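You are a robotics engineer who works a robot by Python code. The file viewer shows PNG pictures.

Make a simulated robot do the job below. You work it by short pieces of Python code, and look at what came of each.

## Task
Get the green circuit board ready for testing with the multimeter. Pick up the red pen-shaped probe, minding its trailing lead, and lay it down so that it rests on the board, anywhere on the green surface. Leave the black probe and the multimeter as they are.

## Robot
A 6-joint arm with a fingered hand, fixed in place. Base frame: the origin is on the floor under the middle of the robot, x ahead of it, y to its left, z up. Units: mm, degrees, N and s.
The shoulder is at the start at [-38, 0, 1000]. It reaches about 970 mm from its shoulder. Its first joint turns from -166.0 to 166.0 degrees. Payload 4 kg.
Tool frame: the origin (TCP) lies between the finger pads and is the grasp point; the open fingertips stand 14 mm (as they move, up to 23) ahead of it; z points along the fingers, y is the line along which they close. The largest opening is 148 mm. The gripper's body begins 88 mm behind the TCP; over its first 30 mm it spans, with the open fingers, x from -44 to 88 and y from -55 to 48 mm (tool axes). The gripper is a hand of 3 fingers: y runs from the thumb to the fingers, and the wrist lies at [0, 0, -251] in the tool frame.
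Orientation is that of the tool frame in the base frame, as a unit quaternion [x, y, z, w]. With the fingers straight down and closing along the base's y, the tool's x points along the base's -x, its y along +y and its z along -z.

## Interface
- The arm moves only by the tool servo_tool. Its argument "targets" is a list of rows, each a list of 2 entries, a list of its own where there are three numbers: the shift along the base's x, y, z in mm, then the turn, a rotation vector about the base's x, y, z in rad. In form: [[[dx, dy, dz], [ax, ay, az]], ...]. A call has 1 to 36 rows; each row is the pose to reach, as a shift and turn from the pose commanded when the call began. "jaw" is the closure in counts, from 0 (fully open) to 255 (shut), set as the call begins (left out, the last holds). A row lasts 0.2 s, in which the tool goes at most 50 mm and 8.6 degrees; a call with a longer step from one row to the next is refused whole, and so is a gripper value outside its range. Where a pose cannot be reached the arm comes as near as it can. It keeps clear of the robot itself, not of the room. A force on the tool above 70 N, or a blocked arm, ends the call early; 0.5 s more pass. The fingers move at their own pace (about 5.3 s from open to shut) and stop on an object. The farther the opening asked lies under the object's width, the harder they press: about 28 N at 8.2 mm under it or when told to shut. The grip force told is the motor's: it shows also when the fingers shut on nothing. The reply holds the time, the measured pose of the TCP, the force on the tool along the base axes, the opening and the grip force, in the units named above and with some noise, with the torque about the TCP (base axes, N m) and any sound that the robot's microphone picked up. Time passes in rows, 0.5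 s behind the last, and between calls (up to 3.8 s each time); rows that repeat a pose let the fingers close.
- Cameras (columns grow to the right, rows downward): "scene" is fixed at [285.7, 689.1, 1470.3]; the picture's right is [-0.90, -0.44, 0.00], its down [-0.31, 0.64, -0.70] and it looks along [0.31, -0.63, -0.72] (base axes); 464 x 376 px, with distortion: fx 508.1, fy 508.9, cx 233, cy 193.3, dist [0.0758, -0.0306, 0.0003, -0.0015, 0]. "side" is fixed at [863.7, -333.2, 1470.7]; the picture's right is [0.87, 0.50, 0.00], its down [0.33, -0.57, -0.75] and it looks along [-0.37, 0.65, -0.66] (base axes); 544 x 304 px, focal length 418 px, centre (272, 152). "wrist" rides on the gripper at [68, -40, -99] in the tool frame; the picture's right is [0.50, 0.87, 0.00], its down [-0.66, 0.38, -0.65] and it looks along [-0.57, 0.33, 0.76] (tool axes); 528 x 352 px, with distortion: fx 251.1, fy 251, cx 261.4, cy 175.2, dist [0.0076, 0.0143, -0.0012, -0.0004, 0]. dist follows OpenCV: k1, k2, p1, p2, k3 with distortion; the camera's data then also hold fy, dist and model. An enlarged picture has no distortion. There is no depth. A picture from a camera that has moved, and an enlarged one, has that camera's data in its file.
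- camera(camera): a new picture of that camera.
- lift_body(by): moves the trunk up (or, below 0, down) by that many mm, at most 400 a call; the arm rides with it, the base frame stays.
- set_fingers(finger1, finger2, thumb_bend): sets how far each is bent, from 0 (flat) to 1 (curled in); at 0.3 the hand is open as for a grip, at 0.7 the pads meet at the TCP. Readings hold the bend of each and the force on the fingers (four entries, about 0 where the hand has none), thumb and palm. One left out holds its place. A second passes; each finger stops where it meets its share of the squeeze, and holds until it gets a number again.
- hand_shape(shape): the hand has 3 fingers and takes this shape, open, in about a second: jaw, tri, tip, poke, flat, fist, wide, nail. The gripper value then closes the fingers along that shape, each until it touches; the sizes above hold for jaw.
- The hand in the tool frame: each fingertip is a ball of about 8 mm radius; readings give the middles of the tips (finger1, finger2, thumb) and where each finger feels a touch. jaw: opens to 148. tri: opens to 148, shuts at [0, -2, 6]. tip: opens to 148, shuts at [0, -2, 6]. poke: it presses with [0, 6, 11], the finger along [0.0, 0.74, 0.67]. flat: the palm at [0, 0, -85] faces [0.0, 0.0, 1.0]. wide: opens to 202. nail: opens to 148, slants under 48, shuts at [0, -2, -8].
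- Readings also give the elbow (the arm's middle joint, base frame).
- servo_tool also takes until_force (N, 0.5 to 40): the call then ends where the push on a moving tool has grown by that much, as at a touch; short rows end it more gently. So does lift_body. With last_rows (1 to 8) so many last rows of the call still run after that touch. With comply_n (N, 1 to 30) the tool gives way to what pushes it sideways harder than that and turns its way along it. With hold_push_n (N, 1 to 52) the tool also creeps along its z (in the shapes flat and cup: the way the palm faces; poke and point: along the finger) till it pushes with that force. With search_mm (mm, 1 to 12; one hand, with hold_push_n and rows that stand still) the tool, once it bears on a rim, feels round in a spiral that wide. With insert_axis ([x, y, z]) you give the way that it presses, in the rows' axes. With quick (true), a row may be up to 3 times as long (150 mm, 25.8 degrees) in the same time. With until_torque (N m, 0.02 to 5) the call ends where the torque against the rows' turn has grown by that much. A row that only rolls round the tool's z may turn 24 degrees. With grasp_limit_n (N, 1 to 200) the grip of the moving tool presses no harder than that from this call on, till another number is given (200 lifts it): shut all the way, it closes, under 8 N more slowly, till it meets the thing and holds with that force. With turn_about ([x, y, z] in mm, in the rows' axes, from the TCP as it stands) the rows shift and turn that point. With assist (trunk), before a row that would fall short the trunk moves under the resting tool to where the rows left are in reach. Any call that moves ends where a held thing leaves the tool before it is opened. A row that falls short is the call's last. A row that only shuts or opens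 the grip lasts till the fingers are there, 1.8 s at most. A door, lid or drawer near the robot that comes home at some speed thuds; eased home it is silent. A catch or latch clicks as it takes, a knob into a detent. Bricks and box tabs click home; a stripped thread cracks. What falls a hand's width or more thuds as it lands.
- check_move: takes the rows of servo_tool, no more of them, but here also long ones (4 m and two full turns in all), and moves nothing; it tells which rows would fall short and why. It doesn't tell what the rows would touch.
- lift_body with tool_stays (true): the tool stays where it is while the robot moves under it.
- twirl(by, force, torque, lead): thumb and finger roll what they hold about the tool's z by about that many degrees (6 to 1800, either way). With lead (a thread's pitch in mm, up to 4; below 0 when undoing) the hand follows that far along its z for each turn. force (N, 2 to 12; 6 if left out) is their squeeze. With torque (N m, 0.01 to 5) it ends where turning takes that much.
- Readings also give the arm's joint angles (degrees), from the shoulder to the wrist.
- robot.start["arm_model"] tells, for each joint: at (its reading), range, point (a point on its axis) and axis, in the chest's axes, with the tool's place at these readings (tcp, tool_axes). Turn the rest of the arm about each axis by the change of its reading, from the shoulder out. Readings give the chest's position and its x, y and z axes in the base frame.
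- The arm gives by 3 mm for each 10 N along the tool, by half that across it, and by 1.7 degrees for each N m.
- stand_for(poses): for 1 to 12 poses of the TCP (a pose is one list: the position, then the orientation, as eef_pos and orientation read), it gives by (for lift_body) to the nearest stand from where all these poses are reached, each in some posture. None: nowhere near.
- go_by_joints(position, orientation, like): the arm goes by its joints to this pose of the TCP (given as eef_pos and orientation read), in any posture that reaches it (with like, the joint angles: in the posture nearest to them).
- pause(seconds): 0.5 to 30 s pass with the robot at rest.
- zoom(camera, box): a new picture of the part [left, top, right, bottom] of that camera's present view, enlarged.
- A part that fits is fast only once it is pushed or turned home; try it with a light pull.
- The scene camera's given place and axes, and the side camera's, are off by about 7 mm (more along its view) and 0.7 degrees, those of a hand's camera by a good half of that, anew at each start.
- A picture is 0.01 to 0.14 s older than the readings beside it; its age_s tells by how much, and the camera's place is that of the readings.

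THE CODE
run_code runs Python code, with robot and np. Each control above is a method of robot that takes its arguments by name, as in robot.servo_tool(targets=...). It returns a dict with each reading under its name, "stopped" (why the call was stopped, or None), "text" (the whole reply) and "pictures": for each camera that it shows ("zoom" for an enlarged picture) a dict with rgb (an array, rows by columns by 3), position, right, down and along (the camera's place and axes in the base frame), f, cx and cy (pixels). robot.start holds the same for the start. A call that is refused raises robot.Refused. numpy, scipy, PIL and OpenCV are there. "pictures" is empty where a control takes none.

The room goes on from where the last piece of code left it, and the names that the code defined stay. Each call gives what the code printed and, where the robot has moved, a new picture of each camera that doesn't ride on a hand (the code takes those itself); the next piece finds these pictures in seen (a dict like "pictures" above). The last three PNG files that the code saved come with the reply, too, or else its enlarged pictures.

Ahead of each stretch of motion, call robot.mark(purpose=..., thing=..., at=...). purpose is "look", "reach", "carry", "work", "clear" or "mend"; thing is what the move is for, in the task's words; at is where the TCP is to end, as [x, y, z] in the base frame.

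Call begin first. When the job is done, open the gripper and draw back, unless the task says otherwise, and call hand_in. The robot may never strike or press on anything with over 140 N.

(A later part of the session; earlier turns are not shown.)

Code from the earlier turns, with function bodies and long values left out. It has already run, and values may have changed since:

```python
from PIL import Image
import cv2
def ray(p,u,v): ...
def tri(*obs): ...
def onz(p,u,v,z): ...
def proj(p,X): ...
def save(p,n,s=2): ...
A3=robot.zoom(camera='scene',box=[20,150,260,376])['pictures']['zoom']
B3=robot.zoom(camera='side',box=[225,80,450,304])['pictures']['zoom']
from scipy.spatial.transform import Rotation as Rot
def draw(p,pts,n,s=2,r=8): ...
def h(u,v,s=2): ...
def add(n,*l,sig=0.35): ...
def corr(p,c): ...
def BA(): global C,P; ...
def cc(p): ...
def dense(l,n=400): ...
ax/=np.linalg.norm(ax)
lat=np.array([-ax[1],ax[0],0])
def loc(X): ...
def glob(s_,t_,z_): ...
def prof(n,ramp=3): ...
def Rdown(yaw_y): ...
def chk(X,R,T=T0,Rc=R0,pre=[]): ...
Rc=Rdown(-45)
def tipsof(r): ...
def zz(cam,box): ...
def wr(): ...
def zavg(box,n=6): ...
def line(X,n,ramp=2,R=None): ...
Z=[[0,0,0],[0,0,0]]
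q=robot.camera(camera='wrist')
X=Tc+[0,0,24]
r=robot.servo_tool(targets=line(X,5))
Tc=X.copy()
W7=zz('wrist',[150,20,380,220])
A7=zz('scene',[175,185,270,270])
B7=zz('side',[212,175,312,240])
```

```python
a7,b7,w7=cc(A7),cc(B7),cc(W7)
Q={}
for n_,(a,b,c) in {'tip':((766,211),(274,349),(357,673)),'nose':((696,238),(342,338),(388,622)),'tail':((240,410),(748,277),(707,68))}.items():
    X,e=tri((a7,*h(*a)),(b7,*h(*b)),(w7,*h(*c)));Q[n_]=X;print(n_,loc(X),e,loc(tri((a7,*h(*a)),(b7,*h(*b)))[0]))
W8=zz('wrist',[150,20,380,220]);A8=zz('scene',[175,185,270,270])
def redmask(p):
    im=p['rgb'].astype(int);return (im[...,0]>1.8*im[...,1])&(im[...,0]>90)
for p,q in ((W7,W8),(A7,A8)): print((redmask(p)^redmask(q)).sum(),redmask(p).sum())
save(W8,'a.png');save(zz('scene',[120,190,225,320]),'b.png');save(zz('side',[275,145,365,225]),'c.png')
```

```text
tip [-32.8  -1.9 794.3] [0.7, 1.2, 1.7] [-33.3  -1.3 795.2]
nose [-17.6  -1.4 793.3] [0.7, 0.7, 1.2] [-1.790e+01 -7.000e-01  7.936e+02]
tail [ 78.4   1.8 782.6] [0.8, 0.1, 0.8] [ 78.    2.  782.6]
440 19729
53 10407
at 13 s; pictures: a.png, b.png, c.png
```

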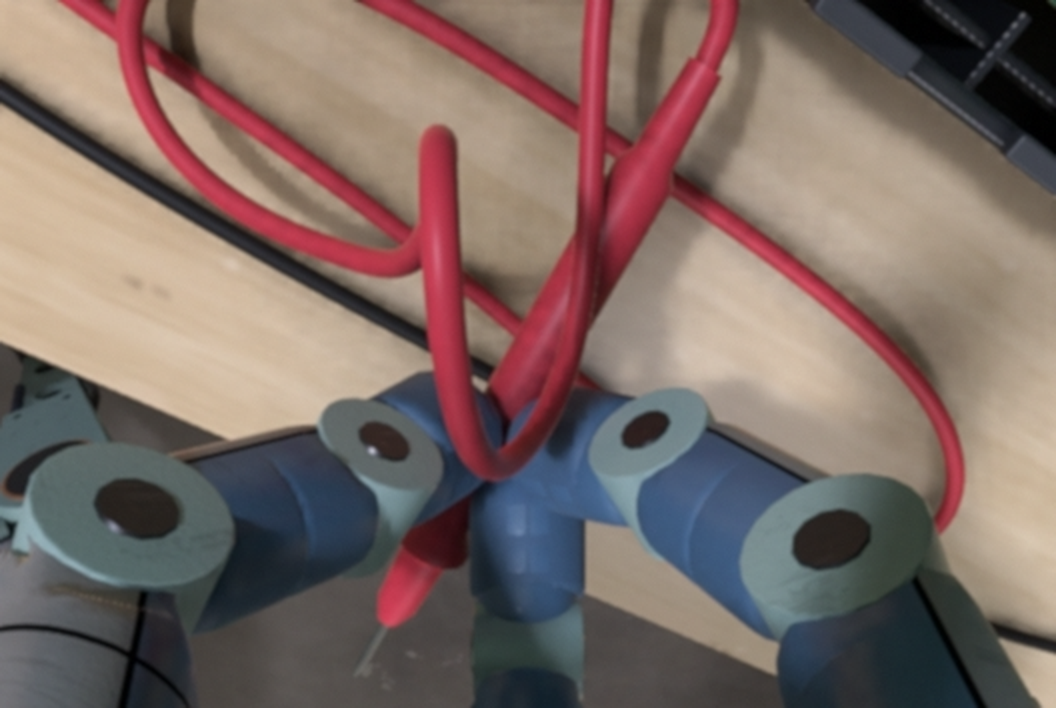

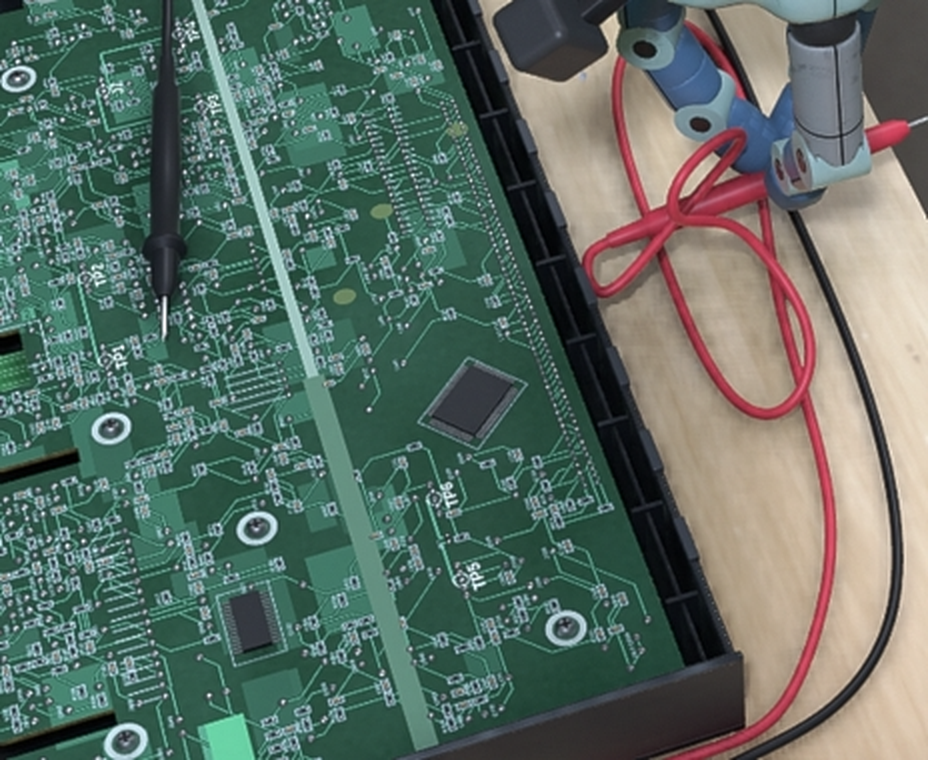

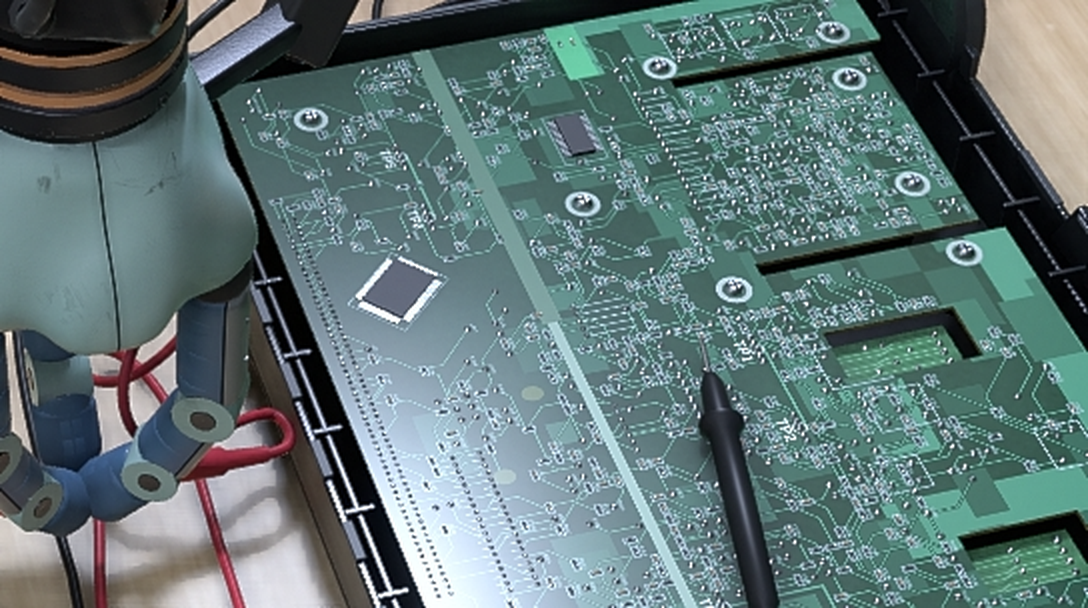

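```python
r=robot.pause(seconds=1.0);print(r['text'])
W9=zz('wrist',[150,20,380,220]);A9=zz('scene',[175,185,270,270]);B9=zz('side',[212,175,312,240])
def shift(p,q,u,v,w=22):
    u,v=int(u/2),int(v/2)
    g=lambda x:cv2.cvtColor(x['rgb'],cv2.COLOR_RGB2GRAY)
    p1,st,_=cv2.calcOpticalFlowPyrLK(g(p),g(q),np.float32([[u,v]]),None,winSize=(w,w),maxLevel=2)
    return (p1[0]-[u,v]).round(2)
print(shift(A8,A9,690,240),shift(A8,A9,240,410),shift(B7,B9,345,338),shift(B7,B9,748,277),shift(W8,W9,388,615),shift(W8,W9,707,68))
save(W9,'a.png');save(B9,'b.png')
```

```text
clock: 13.5
eef_pos: [542.7, 156.3, 802.6]
orientation: [0.923, 0.385, -0.002, 0.002]
force: [-0.3, 0.6, 0.0]
mean force: [0.05, 0.01, -0.14]
ft_torque: [0.05, 0.0, 0.04]
grip_width: 0.0
grasp_force: 4.9
shape: jaw
bend: [0.7, 0.7, 0.68]
finger forces: [0.0, 0.1, 0.1, 0.0, 4.3, 0.1]
fingertips: [[4.6, 2.2, 6.8], [-5.7, 3.3, 8.3], [0.2, -13.4, 6.2]]
touch: [-, -, [-0.1, -9.5, 10.1]]
joint angles: [-15.8, 36.3, 0.0, 79.0, -4.1, 54.0, 62.6]
elbow: [253.9, 66.4, 1225.9]
trunk travel left (down, up): [-149.0, 168.0]
chest position: [-66.4, 0.4, 1005.9]
chest axes: [[0.9805, 0.0, -0.1965], [0.0, 1.0, 0.0], [0.1965, 0.0, 0.9805]]
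[-0.23 -0.45] [-0.11 -0.22] [ 0.15 -0.15] [-0.03 -0.02] [-0.39  0.61] [-0.31  0.14]
at 14 s; pictures: scene, side, a.png, b.png
```

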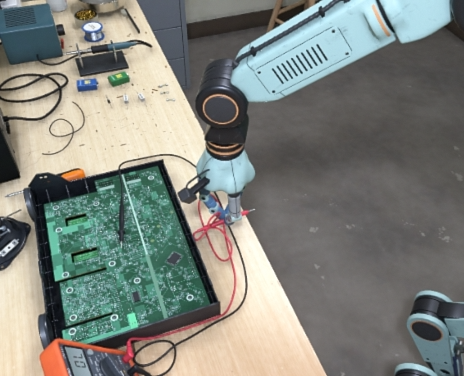

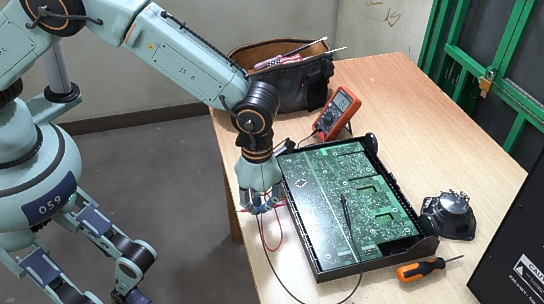

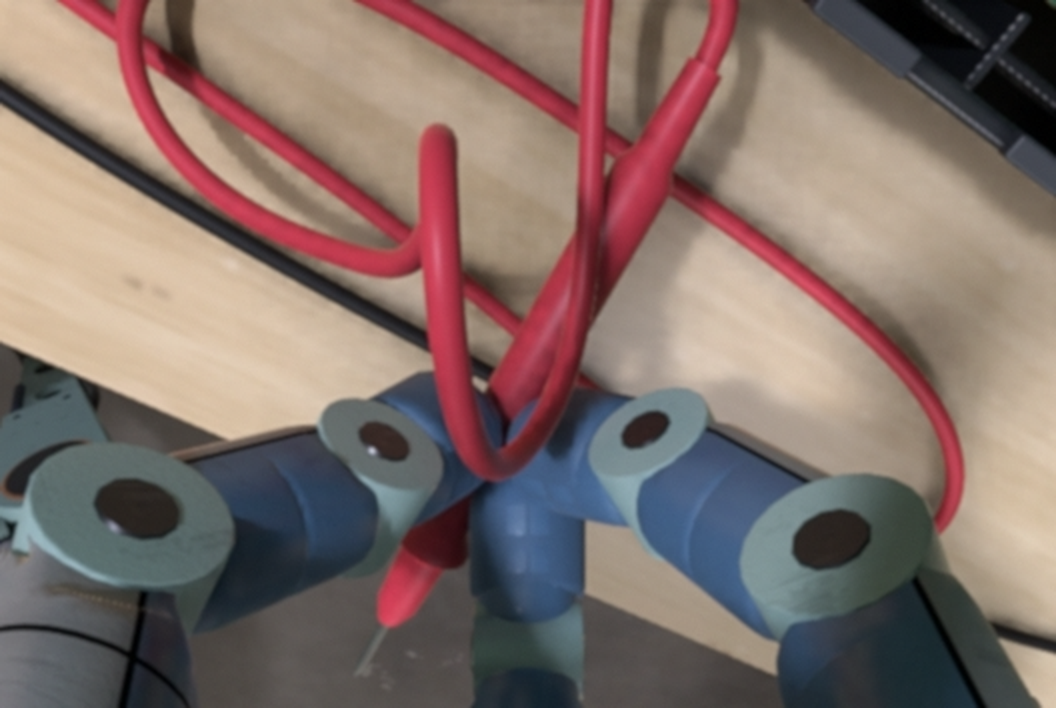

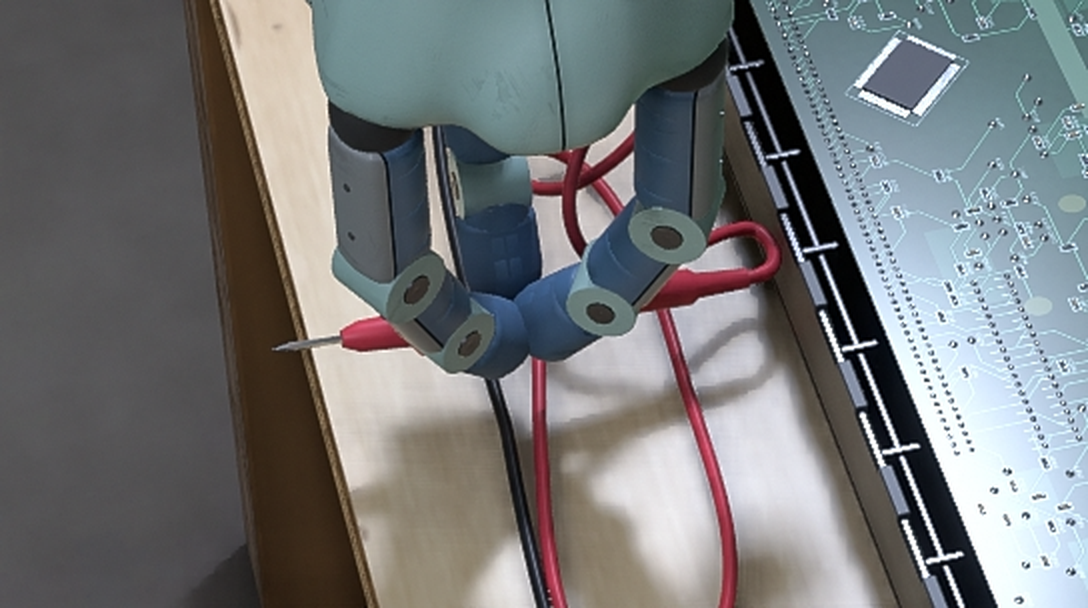

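```python
Tc=np.array([542.8,156.5,802.2])
Rp=Rot.from_rotvec(-lat*np.radians(5))*Rot.from_rotvec(ax*np.radians(4.5))*Rot.from_rotvec([0,0,np.radians(85)])*Rc
print(Rp.apply([0,0,1])@ax,Rp.apply([0,0,1])@lat,Rp.apply([1,0,0]))
Xp=glob(165,46,826)
rv=(Rp*Rc.inv()).as_rotvec();d=Xp-Tc
def ss(x): x=np.clip(x,0,1);return x*x*(3-2*x)
n=22;rows=[]
for i in range(1,n+1):
    u=i/n
    z=42*ss(u/.3)+(d[2]-42)*ss((u-.68)/.32)
    uh=ss((u-.13)/.82)
    rows.append([[float(d[0]*uh),float(d[1]*uh),float(z)],(rv*ss((u-.08)/.87)).tolist()])
print(np.degrees(np.linalg.norm(np.diff(np.array(rows)[:,1],axis=0),axis=1)).max())
ut=glob(88,8,778)-Tc
print(loc(np.array([Tc+a+Rot.from_rotvec(b).apply(ut) for a,b in rows]))[:10])
ck=robot.check_move(targets=rows)['text'];print(ck)
if ck.startswith('every'):
    robot.mark(purpose='carry',thing='red probe',at=glob(165,46,807).round(1).tolist())
    r=robot.servo_tool(targets=rows);print(r['text']);Tc=Xp.copy();Rc=Rp
    print(loc(tipsof(r)),loc(np.array(r['eef_pos'])))
    W9=zz('wrist',[130,0,400,230]);A9=zz('scene',[110,185,255,315]);B9=zz('side',[245,145,365,235])
    save(W9,'a.png');save(A9,'b.png');save(B9,'c.png')
```

```text
0.08688707067952578 0.07845909572784496 [-0.6456682   0.75882221  0.08544835]
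6.685431997201197
[[ 88.    8.  780.6]
 [ 88.    8.  787.2]
 [ 87.8   9.2 796.2]
 [ 88.9  12.3 805.9]
 [ 91.8  17.3 814.4]
 [ 96.2  24.1 820.1]
 [101.5  32.1 821.5]
 [107.5  41.1 822. ]
 [113.7  50.6 822.5]
 [119.8  60.3 823. ]]
every row is in reach
fingertips at the last pose, as now bent (base frame): [[605.0, 300.0, 818.0], [613.0, 292.0, 816.0], [596.0, 286.0, 817.0]]
clock: 18.2
eef_pos: [605.2, 293.6, 824.2]
orientation: [0.421, 0.905, 0.055, -0.021]
force: [0.0, -0.6, 0.2]
ft_torque: [0.01, 0.01, 0.03]
grip_width: 0.0
grasp_force: 4.7
shape: jaw
bend: [0.7, 0.7, 0.68]
finger forces: [0.0, 0.1, 0.0, 0.0, 4.3, 0.0]
fingertips: [[6.0, 1.7, 7.6], [-5.7, 3.3, 8.3], [0.2, -13.4, 6.2]]
touch: [-, -, [0.1, -8.7, 10.4]]
joint angles: [-23.2, 52.9, 0.0, 43.0, 1.7, 70.7, -17.8]
elbow: [290.0, 122.2, 1135.2]
joints allow a turn about the tool's z of: [190.0, -150.0]
trunk travel left (down, up): [-149.0, 168.0]
chest position: [-66.3, 0.4, 1005.9]
chest axes: [[0.9805, 0.0, -0.1966], [0.0, 1.0, 0.0], [0.1966, 0.0, 0.9805]]
[[166.4  53.6 817.3]
 [167.1  41.9 815.7]
 [150.8  49.1 817. ]] [163.6  47.2 824.2]
at 18 s; pictures: scene, side, a.png, b.png, c.png
```

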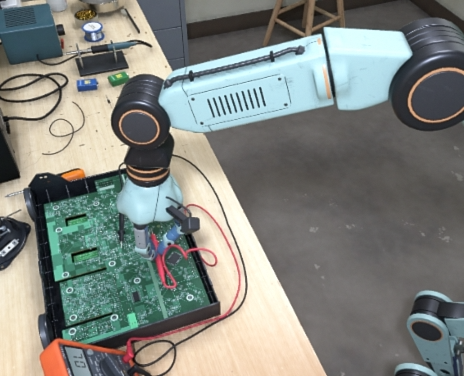

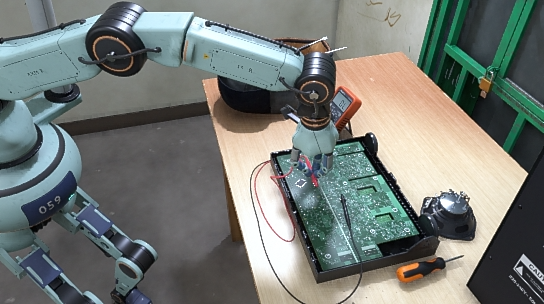

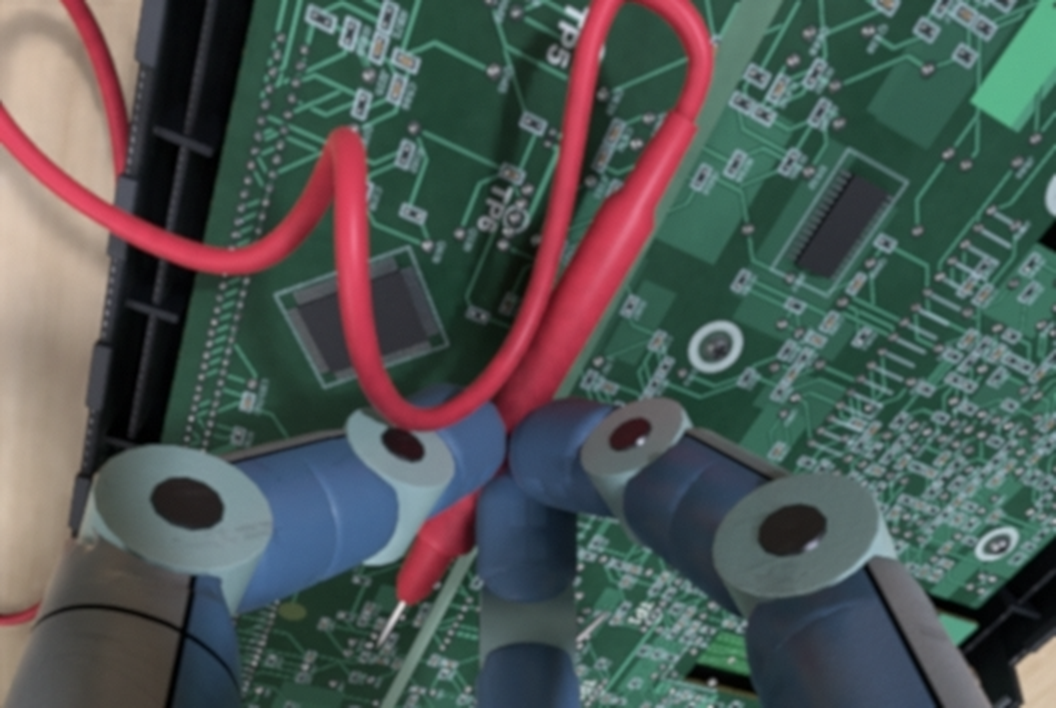

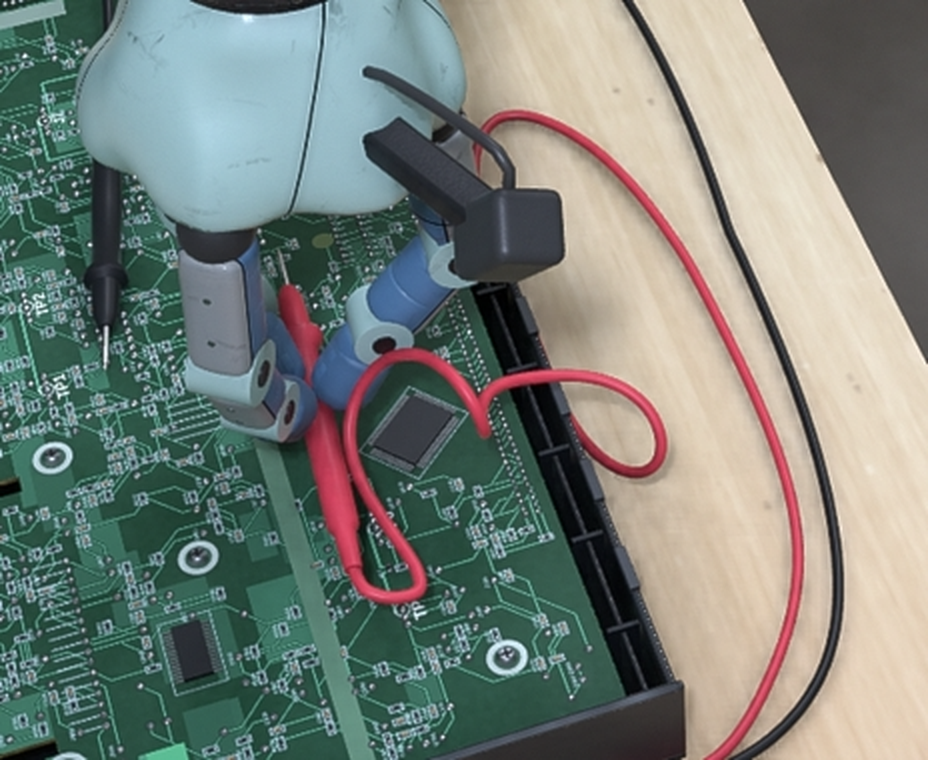

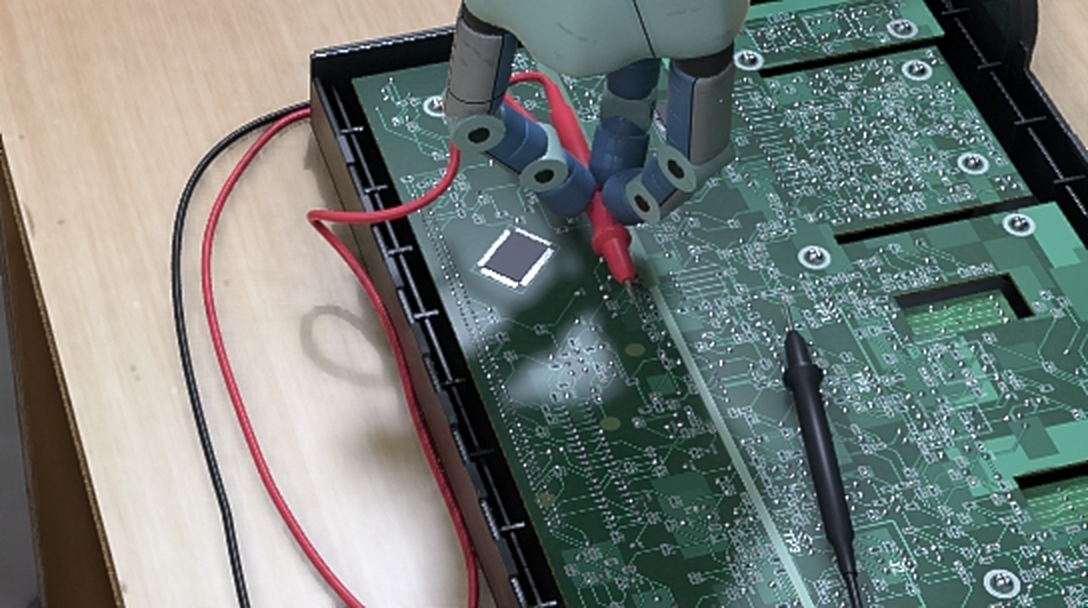

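```python
a7,b7,w7=cc(A9),cc(B9),cc(W9)
for n_,(a,b,c) in {'nose':((287,285),(627,283),(407,600)),'guard':((303,338),(611,240),None),'tail':((352,566),(551,91),(682,119))}.items():
    X,e=tri(*[(p,*h(*q)) for p,q in zip((a7,b7,w7),(a,b,c)) if q]);Q[n_]=X;print(n_,loc(X),e,loc(tri((a7,*h(*a)),(b7,*h(*b)))[0]))
print('uturn',loc(tri((a7,*h(395,598)),(b7,*h(527,76)))[0]))
print('lead low',tri((a7,*h(486,432)),(w7,*h(343,135))),loc(tri((a7,*h(486,432)),(w7,*h(343,135)))[0]))
print('outer',tri((a7,*h(660,440)),(b7,*h(313,217))),loc(tri((a7,*h(660,440)),(b7,*h(313,217)))[0]))
```

```text
nose [156.    7.3 812.2] [1.0, 0.8, 1.5] [155.2   6.6 812.5]
guard [156.1  26.3 812.4] [0.5, 0.5] [156.1  26.3 812.4]
tail [161.9 103.  810. ] [0.5, 0.8, 1.0] [161.4 102.5 809.8]
uturn [154.8 114.1 808.1]
lead low (array([545.5, 292.2, 831.8]), [0.7, 0.7]) [120.4  88.5 831.8]
outer (array([515.6, 250.4, 793.9]), [0.2, 0.2]) [ 69.7  80.  793.9]
at 18 s; pictures: none, as the robot has not moved
```

```python
X=Tc+[0,0,-19.3]+ax*1.0
r=robot.servo_tool(targets=line(X,7),until_force=2);print(r['text']);Tc=X.copy()
print(loc(tipsof(r)),loc(np.array(r['eef_pos'])))
W10=zz('wrist',[130,0,400,230]);A10=zz('scene',[110,185,255,315]);B10=zz('side',[245,145,365,235])
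save(W10,'a.png');save(A10,'b.png');save(B10,'c.png')
```

```text
clock: 20.4
eef_pos: [606.8, 293.4, 807.2]
orientation: [0.421, 0.905, 0.055, -0.021]
force: [-0.1, 0.6, 0.6]
ft_torque: [-0.02, 0.01, 0.0]
grip_width: 0.0
grasp_force: 4.6
shape: jaw
bend: [0.7, 0.7, 0.68]
finger forces: [0.0, 0.0, 0.1, 0.0, 4.5, 0.1]
fingertips: [[6.0, 1.7, 7.6], [-5.7, 3.3, 8.3], [0.2, -13.4, 6.2]]
touch: [-, -, [0.0, -9.3, 10.0]]
joint angles: [-23.2, 54.1, 0.0, 43.4, 1.7, 69.0, -17.9]
elbow: [295.1, 127.2, 1125.7]
joints allow a turn about the tool's z of: [190.0, -150.0]
trunk travel left (down, up): [-149.0, 168.0]
chest position: [-66.4, 0.4, 1005.9]
chest axes: [[0.9805, 0.0, -0.1964], [0.0, 1.0, 0.0], [0.1964, 0.0, 0.9805]]
stopped in row 7: the force on the tool changed by as much as was asked; the commanded pose now lies on the row's line, as far along as the tool got
[[167.4  52.4 800.3]
 [168.1  40.7 798.7]
 [151.8  47.8 800. ]] [164.6  46.  807.2]
at 20 s; pictures: scene, side, a.png, b.png, c.png
```

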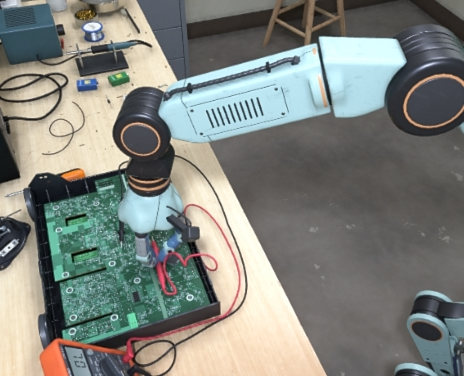

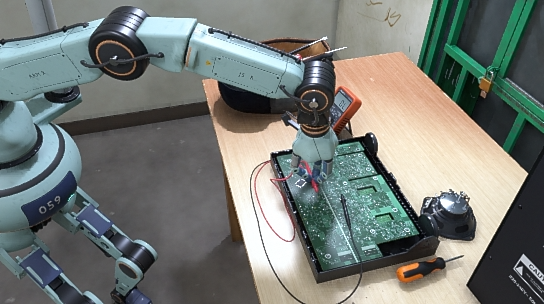

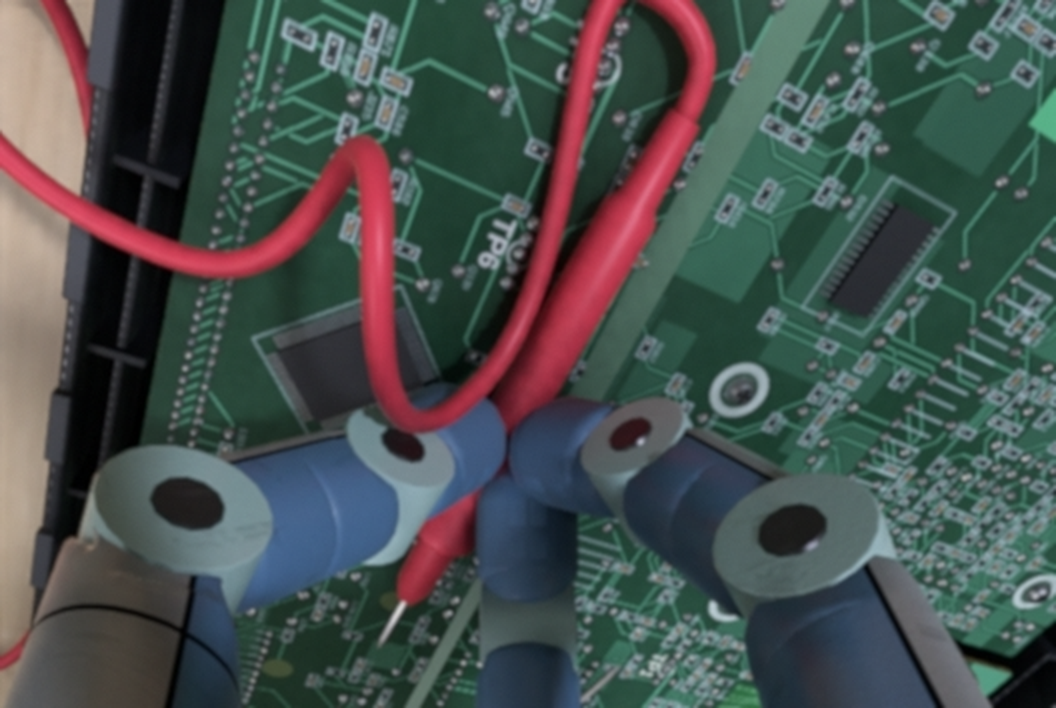

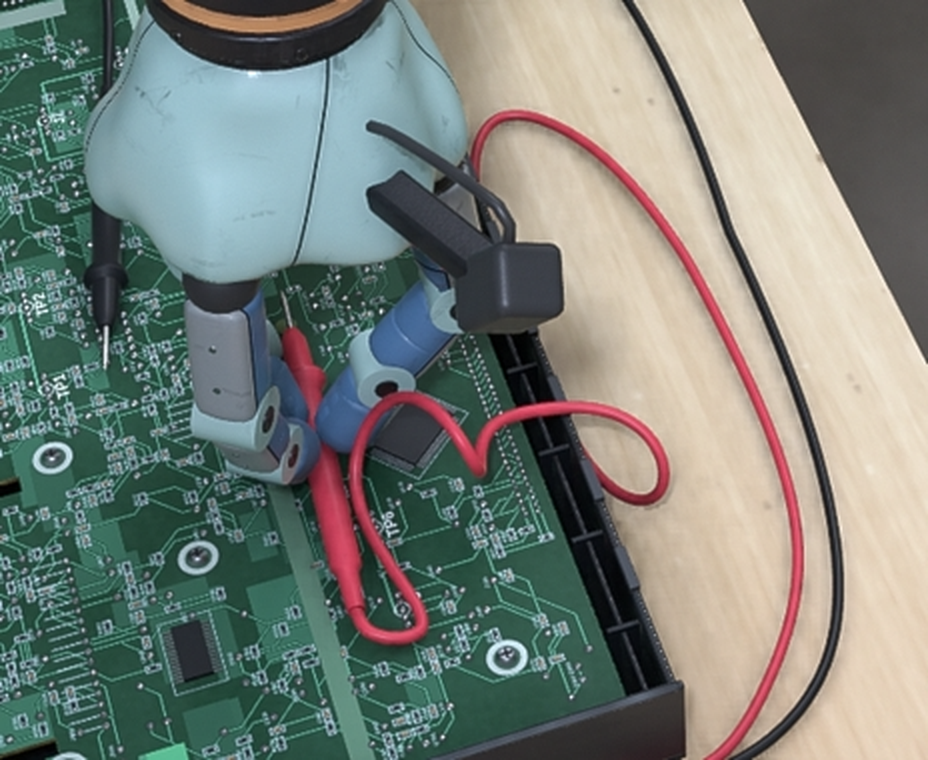

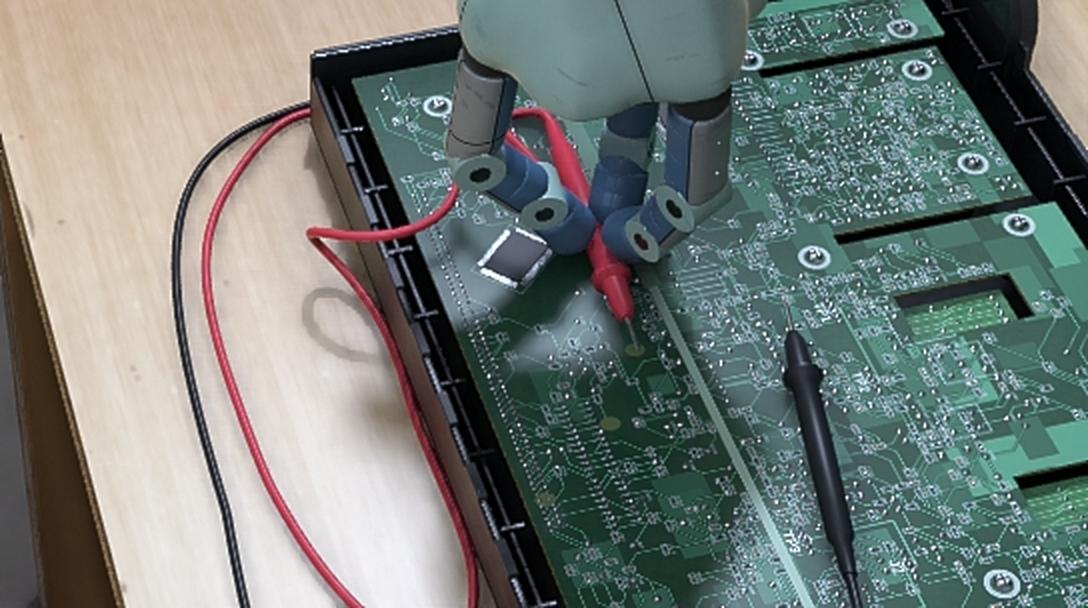

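```python
Xe=glob(125,25,950)
robot.mark(purpose='clear',thing='red probe',at=Xe.round(1).tolist())
r=robot.servo_tool(targets=[Z],jaw=200);print(r['text'])
print(loc(tipsof(r)),loc(np.array(r['eef_pos'])))
W10=zz('wrist',[130,0,400,230]);A10=zz('scene',[110,185,255,315]);B10=zz('side',[245,145,365,235])
save(W10,'a.png');save(A10,'b.png');save(B10,'c.png')
```

```text
clock: 21.4
eef_pos: [606.9, 293.4, 807.0]
orientation: [0.421, 0.905, 0.055, -0.021]
force: [-0.4, -0.4, 0.8]
mean force: [-0.06, 0.31, 0.33]
ft_torque: [-0.03, 0.02, -0.02]
grip_width: 32.2
grasp_force: 0.1
shape: jaw
bend: [0.62, 0.61, 0.61]
finger forces: [0.0, 0.0, 0.0, 0.0, 0.0, 0.0]
fingertips: [[20.7, 12.4, 6.1], [-20.7, 12.6, 6.5], [0.4, -23.4, 6.1]]
joint angles: [-23.2, 54.1, 0.0, 43.4, 1.7, 68.9, -17.9]
elbow: [295.1, 127.2, 1125.7]
joints allow a turn about the tool's z of: [190.0, -150.0]
trunk travel left (down, up): [-149.0, 168.0]
chest position: [-66.4, 0.4, 1005.9]
chest axes: [[0.9805, 0.0, -0.1965], [0.0, 1.0, 0.0], [0.1965, 0.0, 0.9805]]
[[179.2  65.8 803.7]
 [176.   24.7 799.8]
 [142.   48.8 799.1]] [164.6  45.9 807. ]
at 22 s; pictures: scene, side, a.png, b.png, c.png
```

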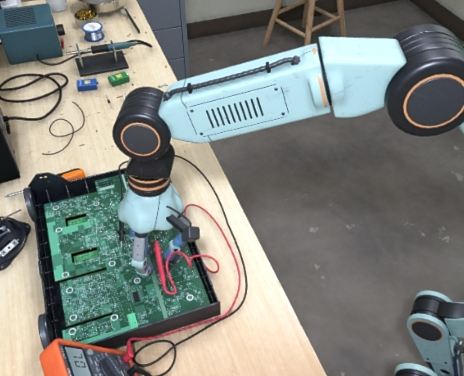

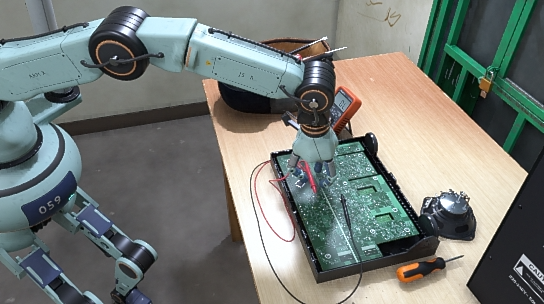

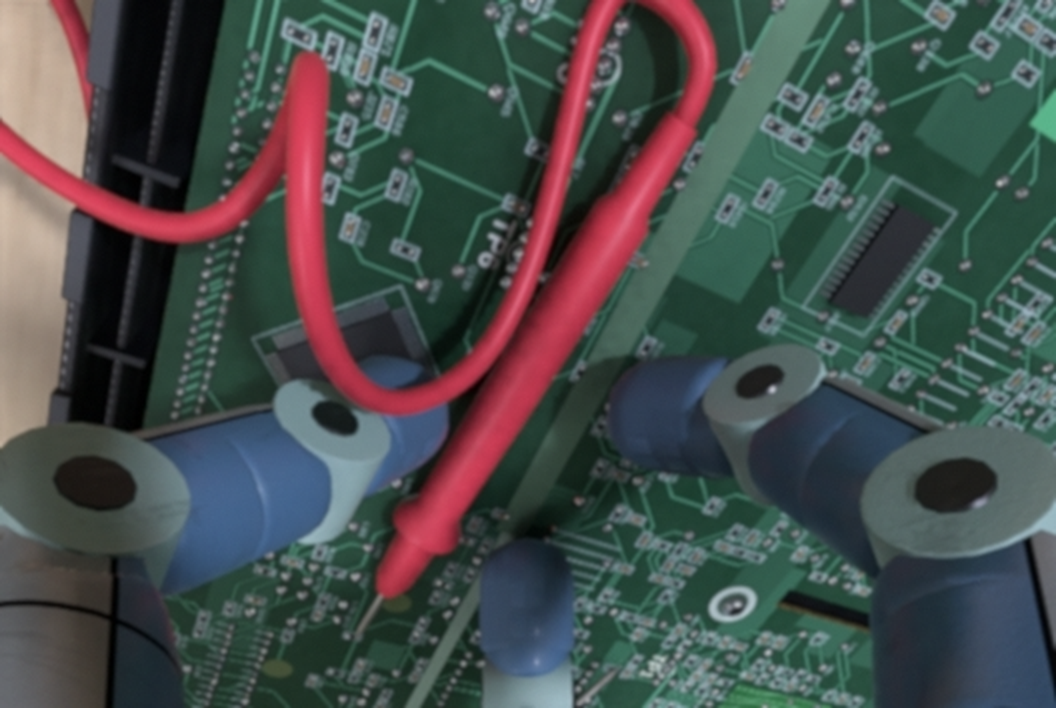

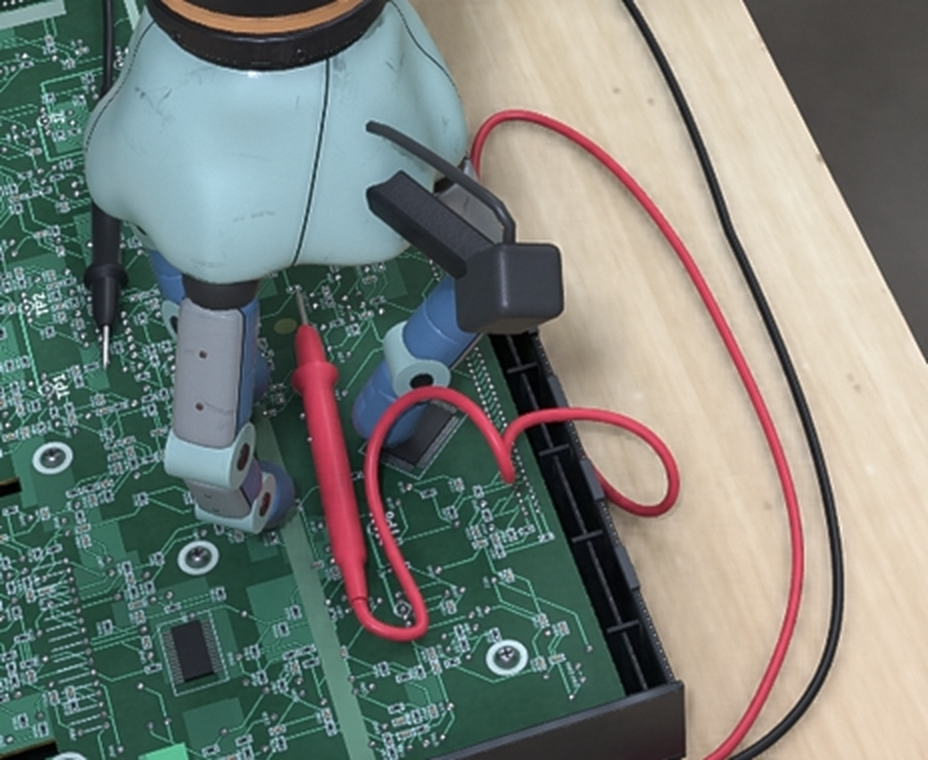

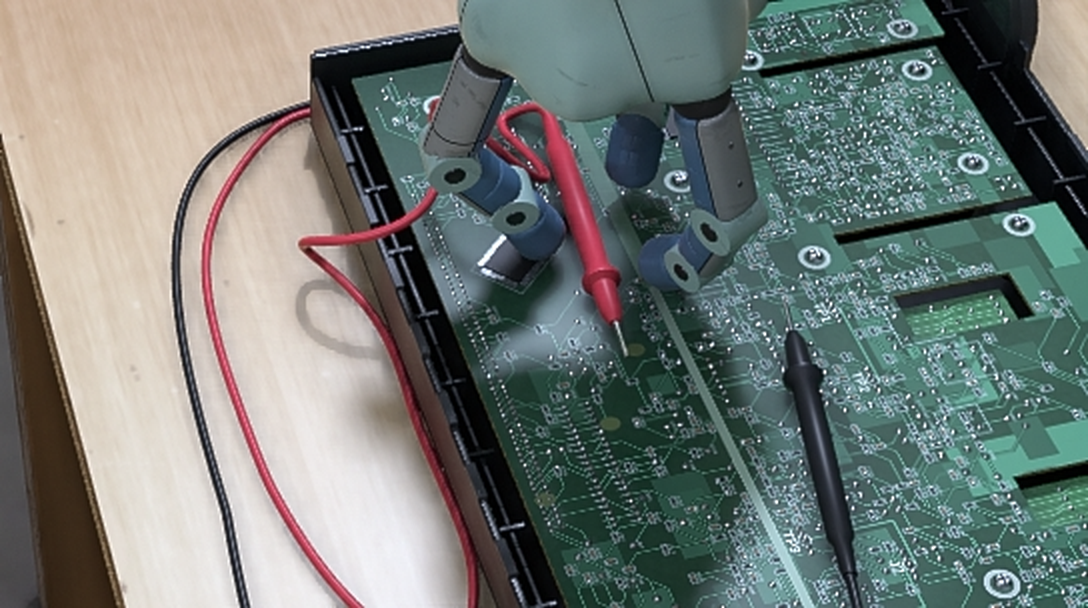

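```python
Tc=np.array([607.2,293.4,807.0])
d=Xe-Tc;ds,dt=d@ax,d@lat
rows=[]
n=13
for i in range(1,n+1):
    u=ss(i/n)
    v=ax*ds*u**2.5+lat*dt*(1-(1-u)**2.5)+np.array([0,0,d[2]*u])
    rows.append([v.tolist(),[0,0,0]])
ck=robot.check_move(targets=rows)['text'];print(ck)
if ck.startswith('every'):
    r=robot.servo_tool(targets=rows,jaw=0);print(r['text']);Tc=Xe.copy()
```

```text
every row is in reach
fingertips at the last pose, as now bent (base frame): [[589.0, 276.0, 946.0], [617.0, 244.0, 942.0], [576.0, 237.0, 941.0]]
clock: 24.6
eef_pos: [595.0, 251.6, 949.3]
orientation: [0.421, 0.905, 0.055, -0.021]
force: [-0.3, -0.2, -1.2]
ft_torque: [-0.01, 0.01, -0.01]
grip_width: 148.0
grasp_force: 0.1
shape: jaw
bend: [0.3, 0.3, 0.3]
finger forces: [0.1, 0.0, 0.1, 0.0, 0.0, 0.0]
fingertips: [[71.8, 41.1, 6.0], [-70.8, 41.3, 6.4], [-0.3, -81.3, 6.5]]
joint angles: [-21.1, 41.9, 0.0, 43.5, 2.1, 81.1, -19.7]
elbow: [268.3, 100.9, 1196.8]
joints allow a turn about the tool's z of: [190.0, -150.0]
trunk travel left (down, up): [-149.0, 168.0]
chest position: [-66.3, 0.4, 1005.9]
chest axes: [[0.9805, 0.0, -0.1965], [0.0, 1.0, 0.0], [0.1965, 0.0, 0.9805]]
at 25 s; pictures: scene, side
```

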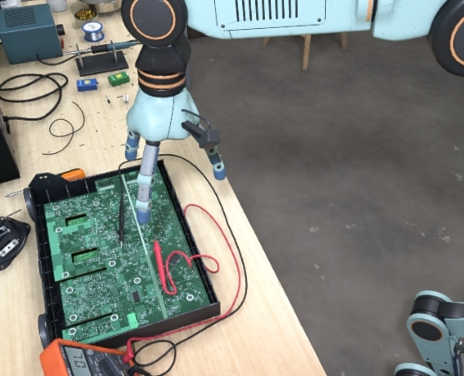

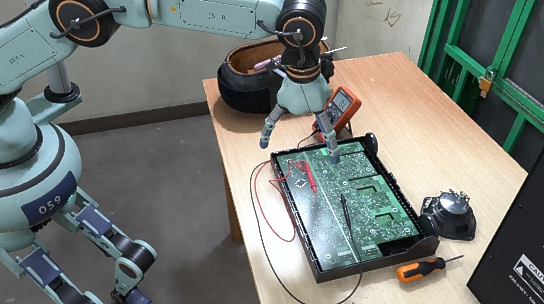

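```python
A11=zz('scene',[20,150,260,376]);B11=zz('side',[225,80,450,304]);B12=zz('side',[245,145,365,235]);A12=zz('scene',[110,185,255,315])
save(A11,'a.png');save(B11,'b.png')
im=Image.new('RGB',(464+544,380));im.paste(Image.fromarray(A12['rgb']),(0,0));im.paste(Image.fromarray(B12['rgb']),(464,0));im.resize((1512,570),Image.LANCZOS).save('c.png')
print('black',shift(A3,A11,398,278),shift(B3,B11,560,329),'meter',shift(A3,A11,250,700),shift(B3,B11,555,60))
for n_,(a,b) in {'nose':((305,327),(617,321)),'guard':((315,376),(601,278)),'tail':((358,598),(551,121))}.items():
    sa,sb=shift(A10,A12,*a,w=12),shift(B10,B12,*b,w=12)
    X,e=tri((cc(A12),*(np.array(h(*a))+sa)),(cc(B12),*(np.array(h(*b))+sb)));print(n_,sa,sb,loc(X),e)
```

```text
black [-0.01 -0.01] [0.01 0.  ] meter [ 0.06 -0.04] [-0.  0.]
nose [ -9.07 -20.15] [133.92 155.25] [180.2 -79.5 728.2] [35.1, 35.1]
guard [ 8.9  54.22] [0.27 0.02] [159.8  47.1 772.2] [3.1, 3.1]
tail [ 0.04 -0.  ] [-0.07  0.31] [161.7 102.5 795. ] [0.3, 0.3]
at 25 s; pictures: a.png, b.png, c.png
```

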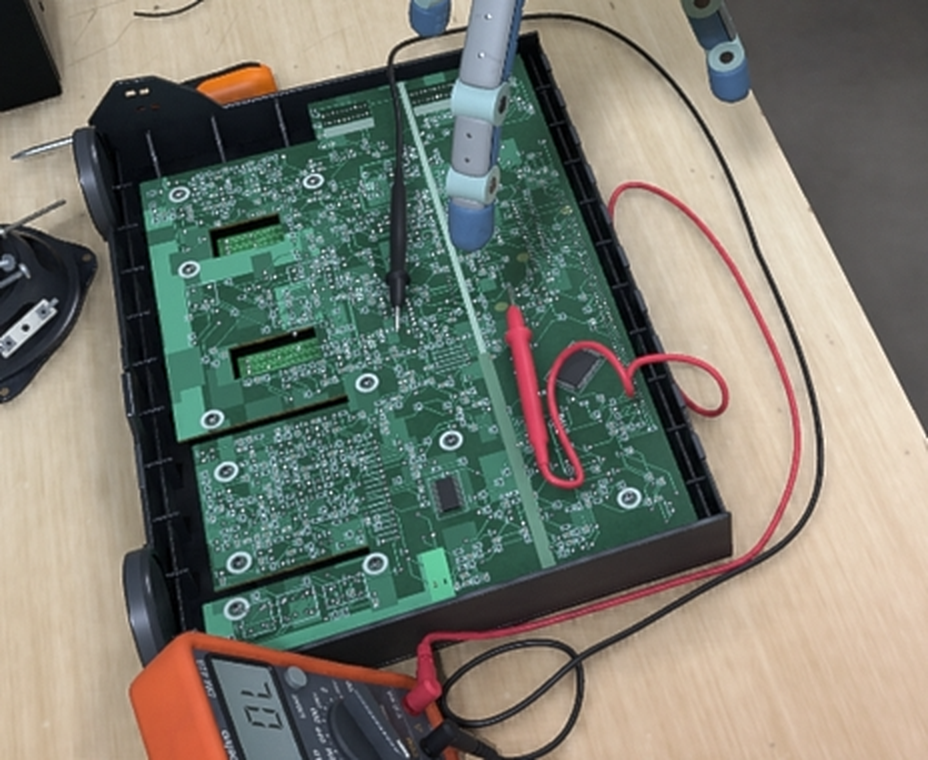

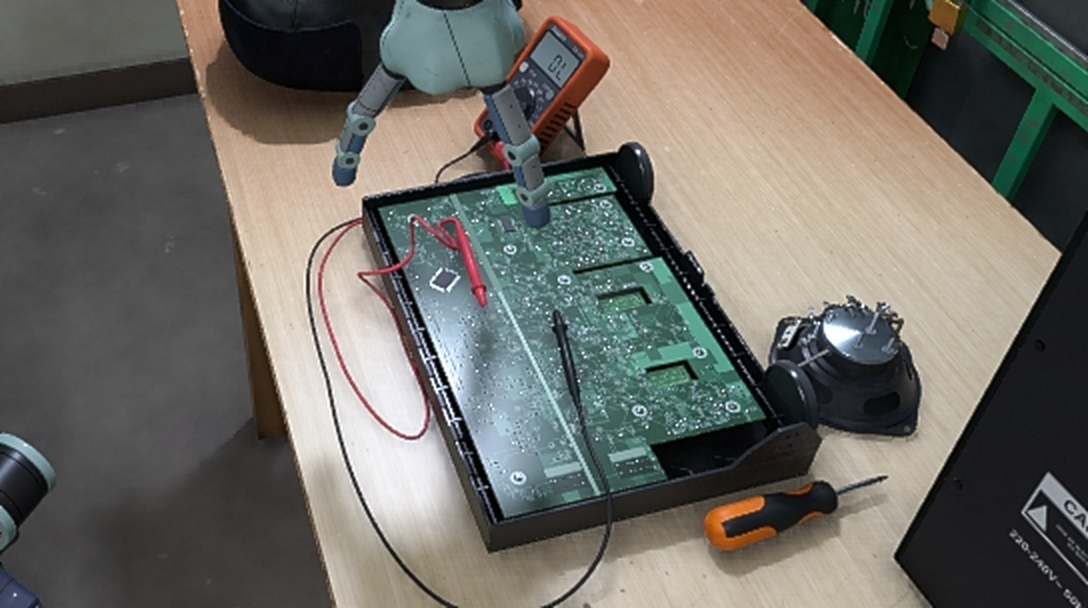

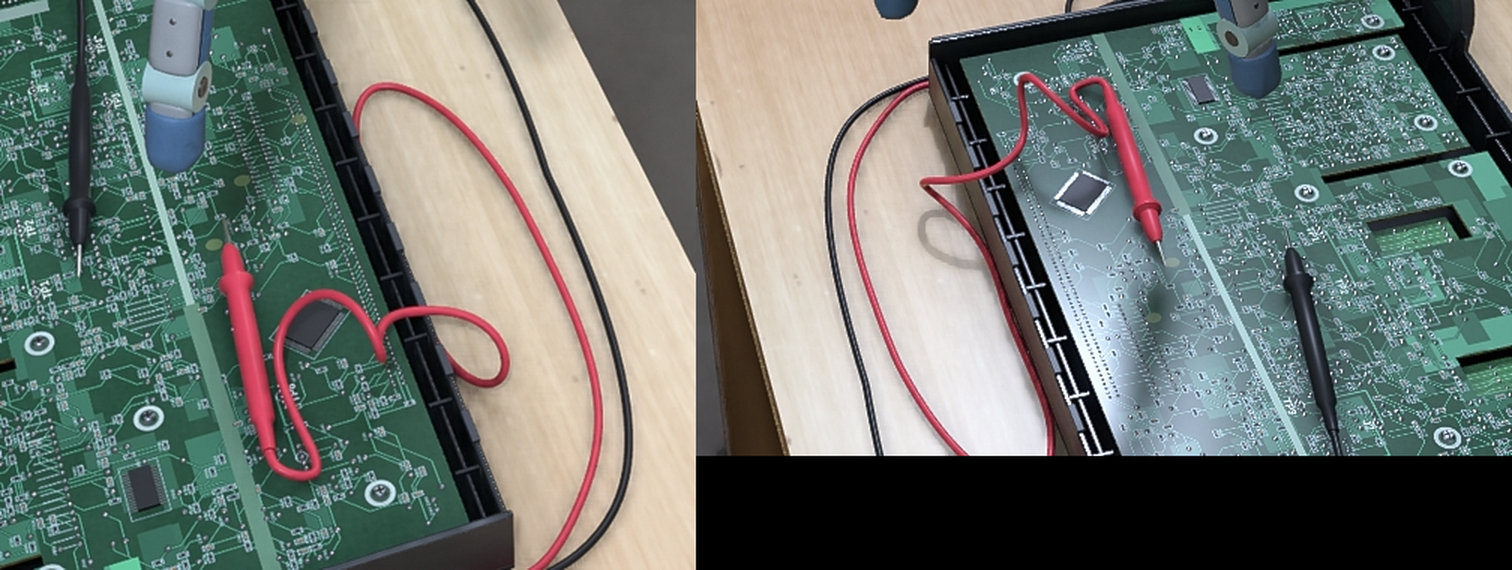

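```python
for n_,(a,b) in {'nose':((305,327),(617,321)),'guard':((315,376),(601,278)),'tail':((358,598),(551,121))}.items():
    X,e=tri((cc(A12),*h(*a)),(cc(B12),*h(*b)));print(n_,loc(X),e)
A13=zz('scene',[128,228,205,300]);B13=zz('side',[270,150,350,200]);W13=wr()
save(A13,'a.png');save(B13,'b.png');save(W13,'c.png')
```

```text
nose [152.8   7.8 793.9] [0.4, 0.4]
guard [154.2  26.7 794.7] [0.1, 0.1]
tail [161.7 102.7 795.2] [0.3, 0.3]
at 25 s; pictures: a.png, b.png, c.png
```

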